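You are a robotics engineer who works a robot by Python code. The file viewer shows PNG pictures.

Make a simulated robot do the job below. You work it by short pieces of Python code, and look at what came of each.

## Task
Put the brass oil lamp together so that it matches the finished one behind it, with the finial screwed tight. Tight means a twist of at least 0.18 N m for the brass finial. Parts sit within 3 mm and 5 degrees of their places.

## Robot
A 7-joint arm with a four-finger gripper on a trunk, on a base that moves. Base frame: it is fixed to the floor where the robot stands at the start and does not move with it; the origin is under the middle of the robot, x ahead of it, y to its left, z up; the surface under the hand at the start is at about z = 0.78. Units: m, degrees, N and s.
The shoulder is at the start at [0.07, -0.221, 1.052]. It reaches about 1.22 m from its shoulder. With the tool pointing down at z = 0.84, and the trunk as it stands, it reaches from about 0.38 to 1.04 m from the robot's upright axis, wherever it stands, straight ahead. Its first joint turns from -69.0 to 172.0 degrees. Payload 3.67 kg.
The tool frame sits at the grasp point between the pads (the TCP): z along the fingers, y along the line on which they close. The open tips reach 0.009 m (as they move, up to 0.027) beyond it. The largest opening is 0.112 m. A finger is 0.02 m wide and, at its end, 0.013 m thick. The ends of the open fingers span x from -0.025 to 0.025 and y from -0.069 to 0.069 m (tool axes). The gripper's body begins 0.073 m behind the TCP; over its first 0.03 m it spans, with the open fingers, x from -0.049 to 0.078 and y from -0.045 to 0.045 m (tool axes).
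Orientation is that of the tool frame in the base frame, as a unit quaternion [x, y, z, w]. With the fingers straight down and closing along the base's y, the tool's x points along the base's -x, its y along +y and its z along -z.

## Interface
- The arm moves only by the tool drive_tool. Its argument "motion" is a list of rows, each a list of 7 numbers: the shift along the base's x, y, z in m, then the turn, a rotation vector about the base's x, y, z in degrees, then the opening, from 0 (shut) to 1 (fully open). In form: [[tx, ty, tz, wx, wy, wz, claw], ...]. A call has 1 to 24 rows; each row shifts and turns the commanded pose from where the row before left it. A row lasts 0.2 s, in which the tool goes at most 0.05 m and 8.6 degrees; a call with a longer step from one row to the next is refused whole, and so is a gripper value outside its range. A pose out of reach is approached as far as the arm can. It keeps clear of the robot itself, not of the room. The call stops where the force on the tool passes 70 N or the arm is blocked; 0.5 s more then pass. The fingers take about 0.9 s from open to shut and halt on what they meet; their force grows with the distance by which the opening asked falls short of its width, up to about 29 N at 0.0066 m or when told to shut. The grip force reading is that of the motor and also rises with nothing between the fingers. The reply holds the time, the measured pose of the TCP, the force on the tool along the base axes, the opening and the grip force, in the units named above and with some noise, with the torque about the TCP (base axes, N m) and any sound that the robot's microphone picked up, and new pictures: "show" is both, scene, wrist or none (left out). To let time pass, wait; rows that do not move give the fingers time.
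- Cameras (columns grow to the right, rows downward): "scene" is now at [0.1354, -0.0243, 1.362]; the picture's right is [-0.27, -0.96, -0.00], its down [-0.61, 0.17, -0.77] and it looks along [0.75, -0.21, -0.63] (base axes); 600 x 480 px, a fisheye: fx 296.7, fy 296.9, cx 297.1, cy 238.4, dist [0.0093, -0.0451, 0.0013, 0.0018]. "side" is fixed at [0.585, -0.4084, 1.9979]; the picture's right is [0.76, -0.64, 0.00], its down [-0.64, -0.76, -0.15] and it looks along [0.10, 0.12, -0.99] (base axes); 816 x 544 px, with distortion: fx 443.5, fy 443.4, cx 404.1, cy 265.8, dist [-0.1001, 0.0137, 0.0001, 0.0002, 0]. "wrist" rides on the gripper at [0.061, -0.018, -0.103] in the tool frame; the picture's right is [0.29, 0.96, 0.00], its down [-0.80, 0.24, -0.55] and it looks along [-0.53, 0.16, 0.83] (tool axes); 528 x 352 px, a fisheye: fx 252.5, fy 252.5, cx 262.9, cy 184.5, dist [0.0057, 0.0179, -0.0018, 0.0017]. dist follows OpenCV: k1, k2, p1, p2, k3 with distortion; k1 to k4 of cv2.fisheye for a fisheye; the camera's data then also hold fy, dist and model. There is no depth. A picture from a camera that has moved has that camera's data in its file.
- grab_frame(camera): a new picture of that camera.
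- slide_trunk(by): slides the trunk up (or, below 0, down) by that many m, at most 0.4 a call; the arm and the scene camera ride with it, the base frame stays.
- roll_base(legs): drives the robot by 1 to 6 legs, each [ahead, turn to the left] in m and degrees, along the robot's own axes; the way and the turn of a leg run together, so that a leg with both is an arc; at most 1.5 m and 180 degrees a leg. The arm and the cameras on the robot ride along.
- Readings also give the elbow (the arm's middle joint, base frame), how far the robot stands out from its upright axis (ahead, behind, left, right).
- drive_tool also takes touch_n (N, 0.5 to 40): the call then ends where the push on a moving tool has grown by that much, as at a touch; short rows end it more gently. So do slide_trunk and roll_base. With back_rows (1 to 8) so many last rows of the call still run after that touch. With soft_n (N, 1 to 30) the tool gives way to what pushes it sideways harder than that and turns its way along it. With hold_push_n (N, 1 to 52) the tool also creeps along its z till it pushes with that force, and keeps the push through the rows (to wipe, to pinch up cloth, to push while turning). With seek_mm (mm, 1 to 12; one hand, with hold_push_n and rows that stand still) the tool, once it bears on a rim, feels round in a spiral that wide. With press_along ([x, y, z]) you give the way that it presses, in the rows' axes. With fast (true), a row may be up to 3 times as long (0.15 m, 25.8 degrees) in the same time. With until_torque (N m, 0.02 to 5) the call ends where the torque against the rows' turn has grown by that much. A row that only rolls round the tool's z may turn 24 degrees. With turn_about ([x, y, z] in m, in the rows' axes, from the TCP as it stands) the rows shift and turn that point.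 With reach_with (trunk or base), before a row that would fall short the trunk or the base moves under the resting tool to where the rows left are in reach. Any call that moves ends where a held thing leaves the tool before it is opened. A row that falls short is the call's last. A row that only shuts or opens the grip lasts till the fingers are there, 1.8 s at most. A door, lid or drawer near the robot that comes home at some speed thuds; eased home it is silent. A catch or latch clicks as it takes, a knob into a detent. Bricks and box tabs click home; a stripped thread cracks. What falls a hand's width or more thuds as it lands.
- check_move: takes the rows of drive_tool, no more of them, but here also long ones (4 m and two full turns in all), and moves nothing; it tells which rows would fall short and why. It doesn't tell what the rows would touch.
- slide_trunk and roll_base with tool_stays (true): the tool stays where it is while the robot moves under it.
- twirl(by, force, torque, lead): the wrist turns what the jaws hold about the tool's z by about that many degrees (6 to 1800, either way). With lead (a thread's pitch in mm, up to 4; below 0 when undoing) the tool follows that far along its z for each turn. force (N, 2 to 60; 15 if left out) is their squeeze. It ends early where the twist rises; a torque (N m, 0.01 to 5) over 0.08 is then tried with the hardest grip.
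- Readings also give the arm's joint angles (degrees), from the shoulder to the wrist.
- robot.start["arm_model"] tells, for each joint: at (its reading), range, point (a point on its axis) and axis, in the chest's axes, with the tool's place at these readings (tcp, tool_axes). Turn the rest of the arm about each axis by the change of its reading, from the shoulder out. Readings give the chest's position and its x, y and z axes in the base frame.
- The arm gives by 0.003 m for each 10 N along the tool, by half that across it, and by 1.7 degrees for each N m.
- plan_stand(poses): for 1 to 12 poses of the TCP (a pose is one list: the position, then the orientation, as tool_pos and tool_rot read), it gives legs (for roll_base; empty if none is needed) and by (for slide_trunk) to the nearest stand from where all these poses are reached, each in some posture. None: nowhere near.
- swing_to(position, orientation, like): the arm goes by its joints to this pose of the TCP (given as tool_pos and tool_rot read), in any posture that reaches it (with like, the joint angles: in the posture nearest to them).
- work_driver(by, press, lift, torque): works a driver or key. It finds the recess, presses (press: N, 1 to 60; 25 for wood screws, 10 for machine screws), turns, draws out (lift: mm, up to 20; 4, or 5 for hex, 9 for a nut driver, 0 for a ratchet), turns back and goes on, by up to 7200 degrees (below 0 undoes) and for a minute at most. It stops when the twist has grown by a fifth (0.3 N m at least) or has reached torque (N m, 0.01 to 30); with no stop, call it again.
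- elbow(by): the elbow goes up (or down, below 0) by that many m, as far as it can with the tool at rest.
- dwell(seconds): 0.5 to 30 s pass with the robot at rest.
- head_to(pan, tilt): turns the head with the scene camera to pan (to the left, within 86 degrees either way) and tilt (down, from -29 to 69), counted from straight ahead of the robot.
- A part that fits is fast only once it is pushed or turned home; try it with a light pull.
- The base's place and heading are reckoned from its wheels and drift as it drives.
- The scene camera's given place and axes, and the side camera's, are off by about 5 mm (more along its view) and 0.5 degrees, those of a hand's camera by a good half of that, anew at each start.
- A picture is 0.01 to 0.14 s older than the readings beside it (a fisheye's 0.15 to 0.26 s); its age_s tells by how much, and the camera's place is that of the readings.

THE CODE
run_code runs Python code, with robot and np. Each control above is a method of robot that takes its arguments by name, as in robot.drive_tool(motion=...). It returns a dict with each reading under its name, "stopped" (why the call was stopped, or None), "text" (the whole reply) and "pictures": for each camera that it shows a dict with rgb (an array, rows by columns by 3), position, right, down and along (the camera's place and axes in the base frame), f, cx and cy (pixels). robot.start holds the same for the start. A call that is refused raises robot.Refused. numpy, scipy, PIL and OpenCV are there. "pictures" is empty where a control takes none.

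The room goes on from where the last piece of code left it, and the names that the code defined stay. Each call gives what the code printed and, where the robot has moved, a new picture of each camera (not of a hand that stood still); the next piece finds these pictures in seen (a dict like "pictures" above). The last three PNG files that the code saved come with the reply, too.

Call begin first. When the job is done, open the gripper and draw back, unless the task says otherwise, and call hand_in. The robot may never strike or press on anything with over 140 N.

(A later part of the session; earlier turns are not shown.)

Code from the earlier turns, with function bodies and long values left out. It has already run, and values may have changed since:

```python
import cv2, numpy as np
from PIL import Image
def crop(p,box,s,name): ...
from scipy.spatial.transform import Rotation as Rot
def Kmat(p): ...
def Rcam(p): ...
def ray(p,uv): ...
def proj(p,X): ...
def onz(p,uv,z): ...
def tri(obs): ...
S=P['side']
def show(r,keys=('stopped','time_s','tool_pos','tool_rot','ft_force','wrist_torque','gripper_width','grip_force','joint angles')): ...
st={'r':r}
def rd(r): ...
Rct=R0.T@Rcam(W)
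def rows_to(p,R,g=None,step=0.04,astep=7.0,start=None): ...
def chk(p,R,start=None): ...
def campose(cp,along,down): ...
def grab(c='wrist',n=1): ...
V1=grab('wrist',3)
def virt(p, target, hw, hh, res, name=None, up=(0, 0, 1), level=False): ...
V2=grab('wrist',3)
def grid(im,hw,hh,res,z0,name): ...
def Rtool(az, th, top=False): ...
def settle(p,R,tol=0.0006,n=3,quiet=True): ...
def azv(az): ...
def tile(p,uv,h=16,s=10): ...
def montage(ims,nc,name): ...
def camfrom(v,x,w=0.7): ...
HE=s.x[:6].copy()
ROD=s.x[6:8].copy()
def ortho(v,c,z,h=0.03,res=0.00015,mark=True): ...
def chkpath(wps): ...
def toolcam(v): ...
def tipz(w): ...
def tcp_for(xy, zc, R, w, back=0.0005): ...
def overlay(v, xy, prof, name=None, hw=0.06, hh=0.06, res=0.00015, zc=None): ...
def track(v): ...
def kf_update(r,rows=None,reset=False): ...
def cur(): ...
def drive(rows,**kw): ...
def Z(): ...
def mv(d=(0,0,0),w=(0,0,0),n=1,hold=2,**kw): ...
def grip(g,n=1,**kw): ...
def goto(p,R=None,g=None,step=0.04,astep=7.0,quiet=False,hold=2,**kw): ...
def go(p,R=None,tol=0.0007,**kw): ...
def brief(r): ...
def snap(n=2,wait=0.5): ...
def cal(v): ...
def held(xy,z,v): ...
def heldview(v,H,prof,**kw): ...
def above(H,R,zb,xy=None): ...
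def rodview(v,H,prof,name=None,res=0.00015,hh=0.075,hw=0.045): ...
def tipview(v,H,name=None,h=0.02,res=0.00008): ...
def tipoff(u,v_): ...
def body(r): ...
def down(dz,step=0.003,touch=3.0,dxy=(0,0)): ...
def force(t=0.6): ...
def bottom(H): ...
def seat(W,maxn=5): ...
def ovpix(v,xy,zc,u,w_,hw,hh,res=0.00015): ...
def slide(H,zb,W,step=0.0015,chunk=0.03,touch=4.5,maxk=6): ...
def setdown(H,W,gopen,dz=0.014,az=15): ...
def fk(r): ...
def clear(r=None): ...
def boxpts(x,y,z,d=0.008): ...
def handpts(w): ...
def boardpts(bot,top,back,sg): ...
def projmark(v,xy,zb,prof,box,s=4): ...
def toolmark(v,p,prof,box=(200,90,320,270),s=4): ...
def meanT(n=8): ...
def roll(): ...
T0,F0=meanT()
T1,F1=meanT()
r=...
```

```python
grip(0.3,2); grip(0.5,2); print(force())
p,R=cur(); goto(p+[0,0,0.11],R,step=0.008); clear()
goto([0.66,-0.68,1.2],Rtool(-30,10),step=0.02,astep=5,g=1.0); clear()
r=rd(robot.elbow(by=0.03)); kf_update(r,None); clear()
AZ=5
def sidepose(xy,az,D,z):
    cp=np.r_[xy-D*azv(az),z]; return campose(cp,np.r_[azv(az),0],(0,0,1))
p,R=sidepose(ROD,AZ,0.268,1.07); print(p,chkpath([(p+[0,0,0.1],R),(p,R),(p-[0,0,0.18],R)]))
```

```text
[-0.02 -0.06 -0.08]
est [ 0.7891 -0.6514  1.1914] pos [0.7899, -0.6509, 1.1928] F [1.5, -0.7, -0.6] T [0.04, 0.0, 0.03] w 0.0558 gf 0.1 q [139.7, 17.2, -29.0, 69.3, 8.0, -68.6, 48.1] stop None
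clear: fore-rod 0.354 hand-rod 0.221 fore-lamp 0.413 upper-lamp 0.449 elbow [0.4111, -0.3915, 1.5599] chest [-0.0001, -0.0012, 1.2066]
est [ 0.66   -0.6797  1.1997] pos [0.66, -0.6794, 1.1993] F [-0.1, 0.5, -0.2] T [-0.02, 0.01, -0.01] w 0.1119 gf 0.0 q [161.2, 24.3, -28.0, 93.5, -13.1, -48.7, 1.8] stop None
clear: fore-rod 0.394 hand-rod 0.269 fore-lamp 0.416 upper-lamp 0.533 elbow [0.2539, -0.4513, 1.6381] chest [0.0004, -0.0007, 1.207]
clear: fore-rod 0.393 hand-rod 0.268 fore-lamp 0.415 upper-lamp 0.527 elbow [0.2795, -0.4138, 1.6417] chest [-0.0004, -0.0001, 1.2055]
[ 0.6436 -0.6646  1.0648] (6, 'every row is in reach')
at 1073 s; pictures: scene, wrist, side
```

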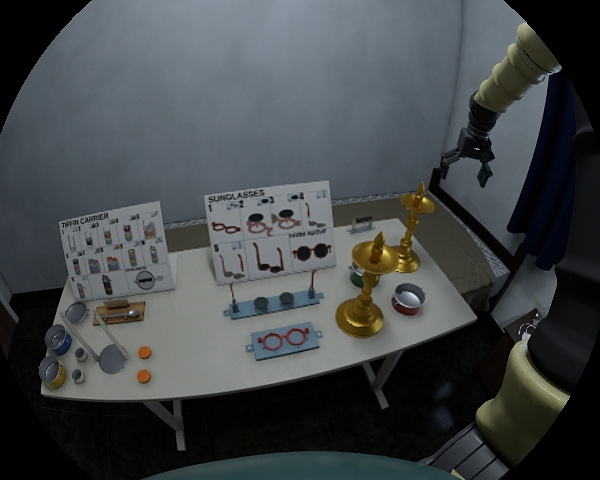

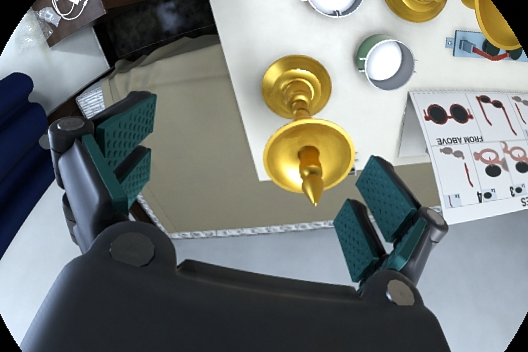

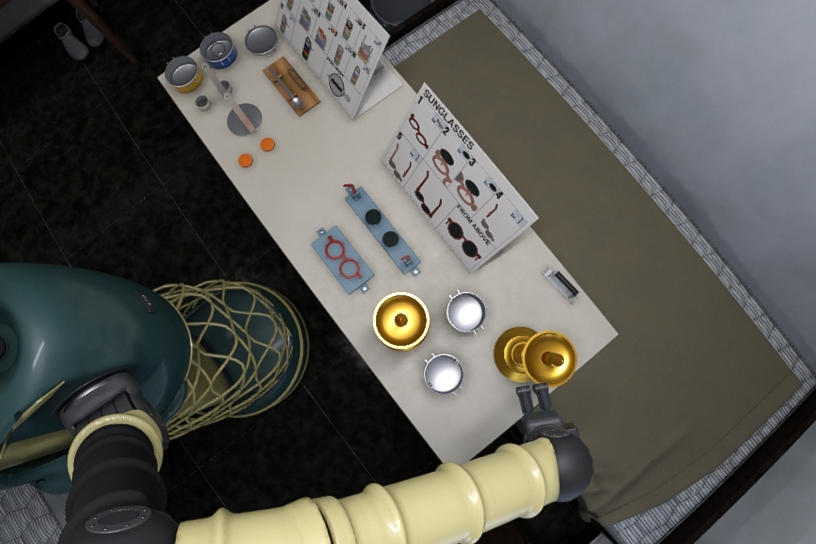

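```python
goto(p+[0,0,0.1],R,step=0.02,astep=4); clear()
go(p,R,step=0.015); Z2=snap(3); clear()
go(p-[0,0,0.11],R,step=0.015); Z1=snap(3); clear()
go(p-[0,0,0.155],R,step=0.01); Z3=snap(3); clear()
def calo(v):
    Rt=Rcam(v)@Rct.T; o=dict(v); o['position']=v['position']+Rt@HE[:3]
    Rc=Rt@Rot.from_rotvec(HE[3:6]).as_matrix()@Rct; o['right'],o['down'],o['along']=Rc.T; return o
LMc=np.array([0.5985,-0.3795])
def strip(c,xy,z0,hh,hw=0.07,res=0.00025):
    im=virt(c,np.r_[xy,z0],hw,hh,res,level=True).copy()
    for z in np.arange(np.ceil((z0-hh)*100)/100,z0+hh,0.01):
        y=int((z0+hh-z)/res); cv2.line(im,(0,y),(25,y),(255,0,0),1); cv2.putText(im,'%.2f'%z,(28,y+4),0,0.4,(255,0,0),1)
    return im
montage([strip(calo(V2),LMc,1.035,0.09),strip(cal(Z2),ROD,1.035,0.09)],2,'a.png')
montage([strip(calo(V1),LMc,0.91,0.135),strip(cal(Z1),ROD,0.91,0.135)],2,'b.png')
```

```text
est [ 0.6436 -0.6648  1.1652] pos [0.6436, -0.665, 1.1656] F [0.5, -0.4, -0.5] T [0.0, 0.02, -0.02] w 0.1119 gf 0.1 q [169.5, 29.5, -41.4, 114.2, 87.9, -30.7, -117.8] stop None
clear: fore-rod 0.401 hand-rod 0.268 fore-lamp 0.374 upper-lamp 0.548 elbow [0.1772, -0.501, 1.6339] chest [0.0011, -0.0007, 1.2058]
est [ 0.6434 -0.6643  1.0647] pos [0.6432, -0.6638, 1.0645] F [-0.2, 0.6, -0.3] T [0.0, 0.01, 0.0] w 0.1119 gf 0.0 q [152.7, 27.2, -43.4, 114.8, 104.8, -45.8, -130.6] stop None
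clear: fore-rod 0.355 hand-rod 0.227 fore-lamp 0.34 upper-lamp 0.506 elbow [0.3012, -0.4813, 1.5969] chest [0.0001, -0.0002, 1.2065]
est [ 0.643  -0.6643  0.9548] pos [0.642, -0.6638, 0.9549] F [-1.5, 0.8, -0.2] T [-0.03, 0.02, 0.03] w 0.1119 gf 0.1 q [142.9, 34.2, -38.1, 113.1, 113.4, -48.5, -143.0] stop None
clear: fore-rod 0.333 hand-rod 0.221 fore-lamp 0.322 upper-lamp 0.463 elbow [0.3452, -0.5306, 1.5248] chest [0.0001, -0.0002, 1.2065]
est [ 0.6437 -0.6646  0.9102] pos [0.6441, -0.6647, 0.9113] F [0.2, 0.2, -0.4] T [-0.01, -0.01, 0.01] w 0.1119 gf 0.1 q [138.1, 37.0, -35.3, 111.3, 115.9, -49.8, -146.7] stop None
clear: fore-rod 0.33 hand-rod 0.219 fore-lamp 0.319 upper-lamp 0.442 elbow [0.3605, -0.5496, 1.485] chest [0.0002, -0.0003, 1.2065]
at 1083 s; pictures: scene, wrist, side, a.png, b.png
```

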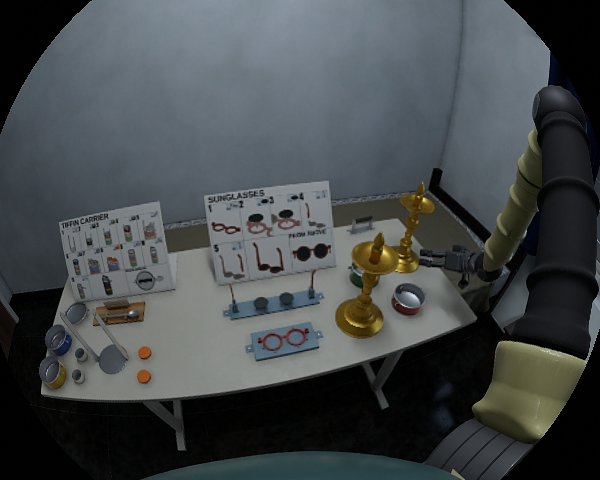

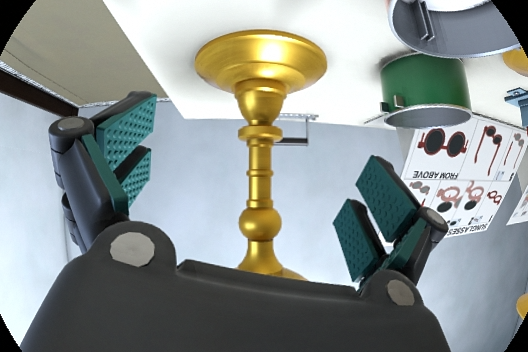

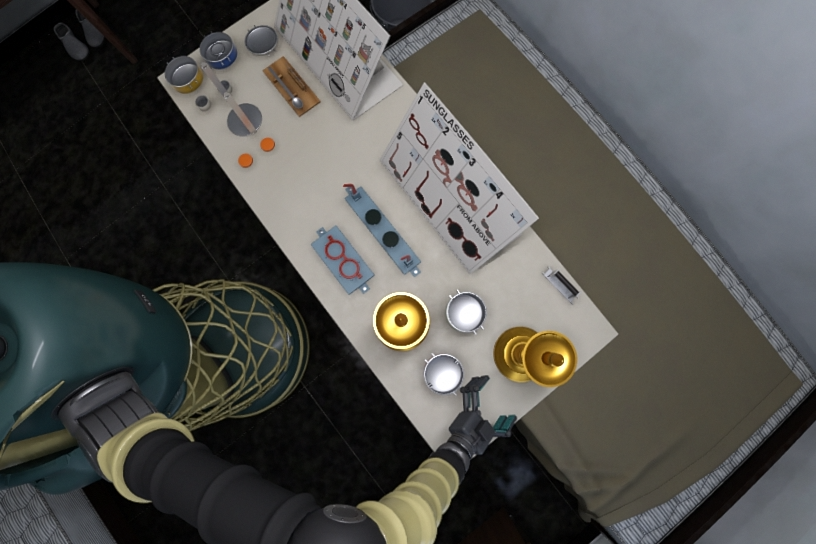

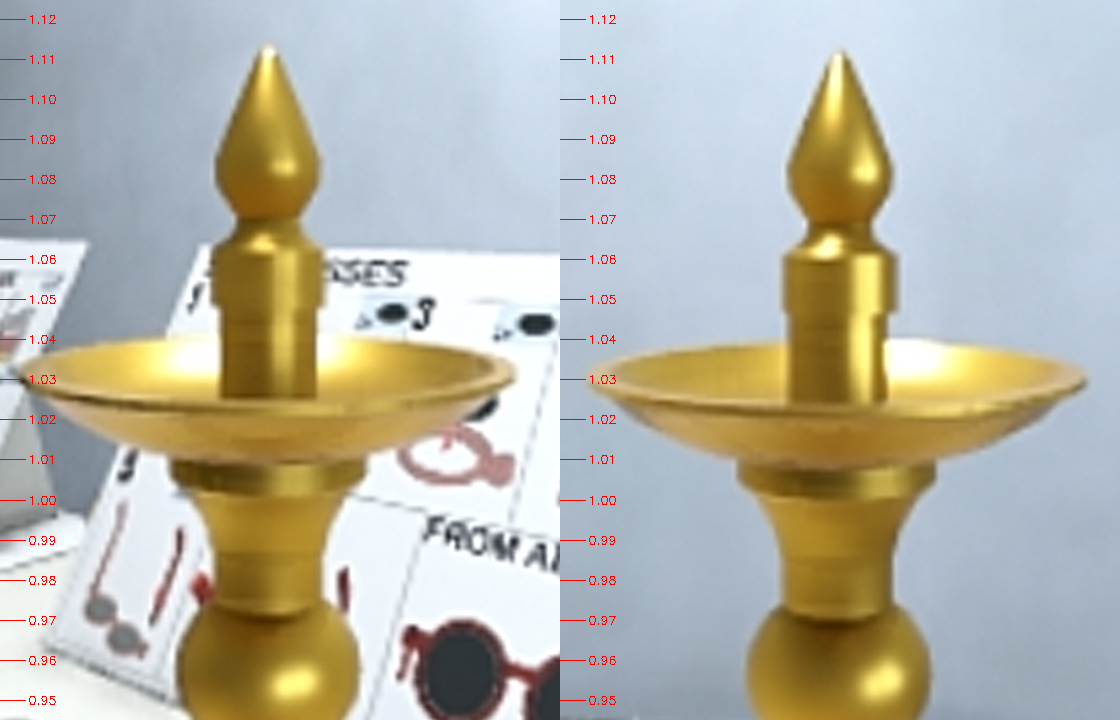

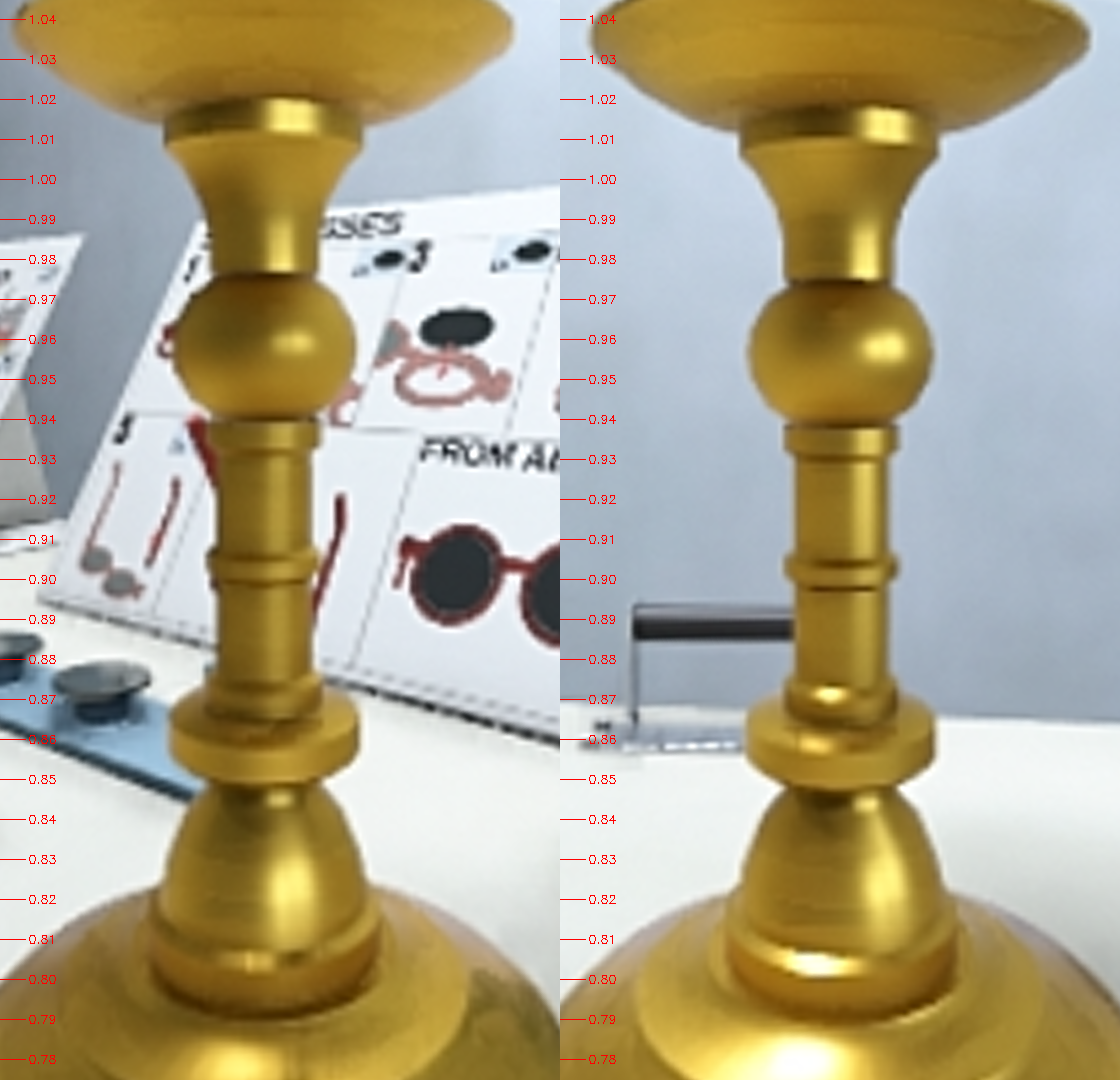

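```python
p,R=cur()
goto([0.62,-0.68,1.10],R,step=0.02); clear()
goto([0.56,-0.70,1.22],Rtool(-10,25),step=0.02,astep=4); clear()
rd(robot.dwell(seconds=2)); brief(st['r'])
E=grab('side',3)
d=np.abs(cv2.GaussianBlur(E['rgb'],(0,0),1).astype(int)-cv2.GaussianBlur(S['rgb'],(0,0),1).astype(int)).max(2)
Image.fromarray(cv2.resize(np.clip(d*3,0,255).astype(np.uint8)[0:490,140:640],None,fx=2,fy=2)).save('a.png')
```

```text
est [ 0.62   -0.6803  1.1   ] pos [0.62, -0.6806, 1.1001] F [-0.2, 0.0, 0.9] T [-0.02, 0.02, -0.03] w 0.1119 gf 0.1 q [156.0, 25.0, -47.8, 115.3, 99.7, -47.2, -126.1] stop None
clear: fore-rod 0.392 hand-rod 0.261 fore-lamp 0.372 upper-lamp 0.519 elbow [0.2794, -0.468, 1.618] chest [-0.0003, -0.0007, 1.2055]
est [ 0.5604 -0.6986  1.2207] pos [0.5608, -0.6973, 1.2214] F [0.1, -0.1, -0.2] T [0.01, 0.06, 0.01] w 0.1119 gf 0.1 q [148.2, 1.3, -63.7, 108.3, 61.7, -53.4, -84.0] stop None
clear: fore-rod 0.484 hand-rod 0.361 fore-lamp 0.446 upper-lamp 0.511 elbow [0.3575, -0.2656, 1.6402] chest [0.0009, -0.0012, 1.2053]
est [ 0.5604 -0.6986  1.2207] pos [0.5603, -0.6977, 1.2214] F [0.0, -0.3, 0.4] T [0.01, 0.0, 0.01] w 0.1119 gf 0.1 q [148.2, 1.3, -63.7, 108.3, 61.7, -53.4, -84.1] stop None
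at 1090 s; pictures: scene, wrist, side, a.png
```

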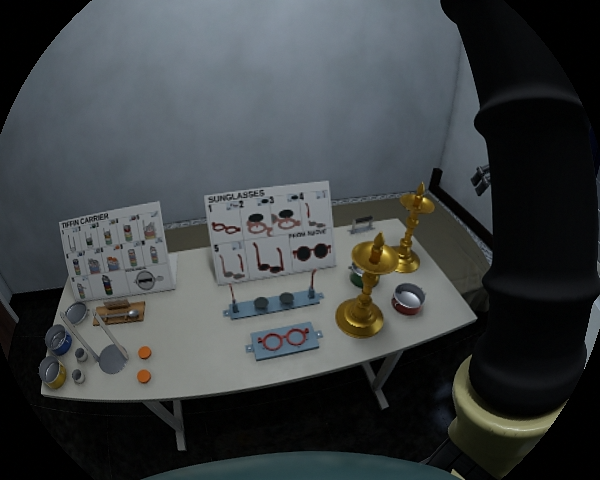

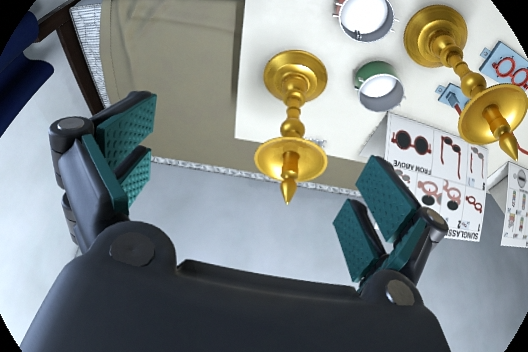

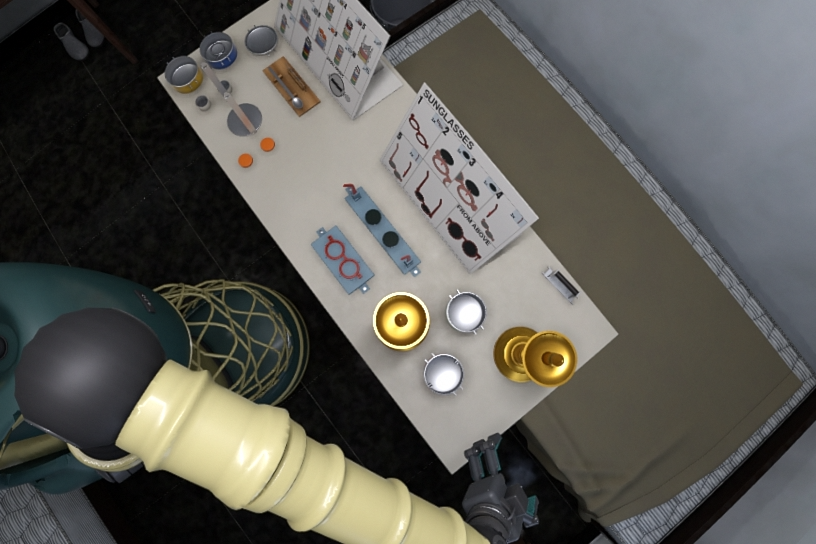

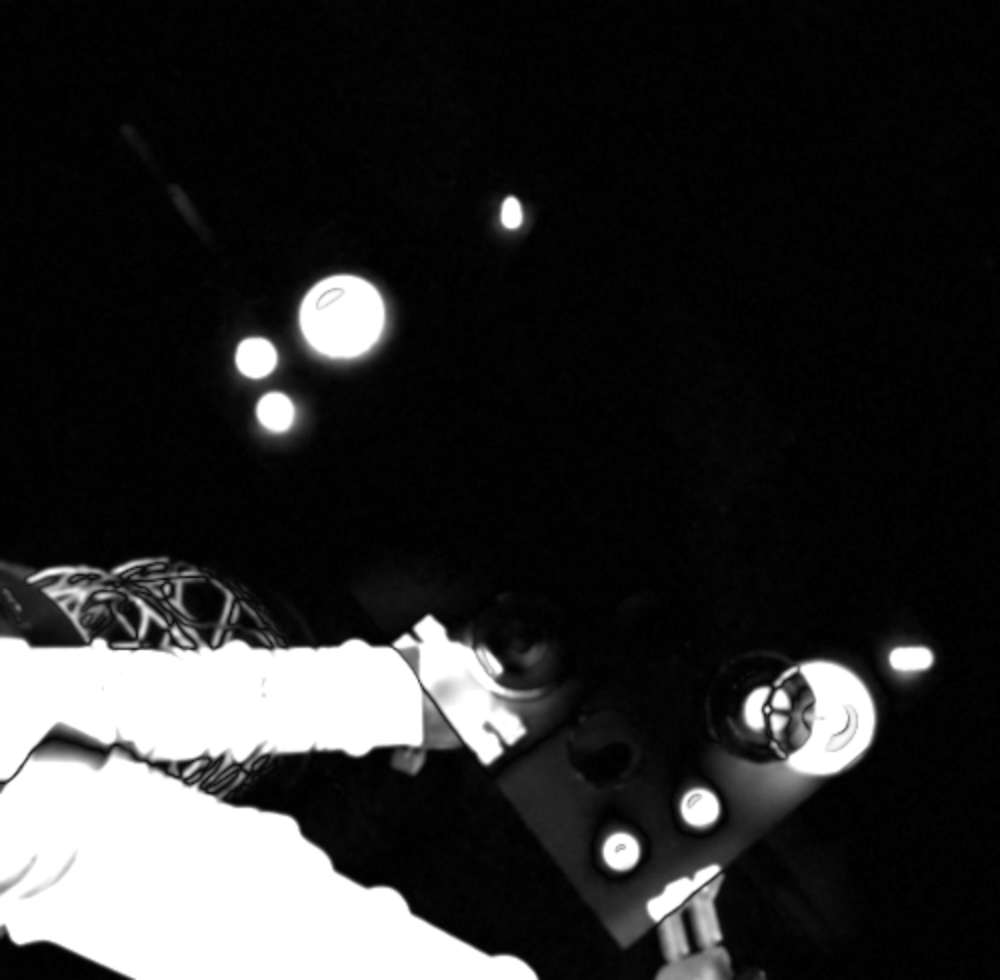

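Request:
hand_in()

```text
Handed in.
```

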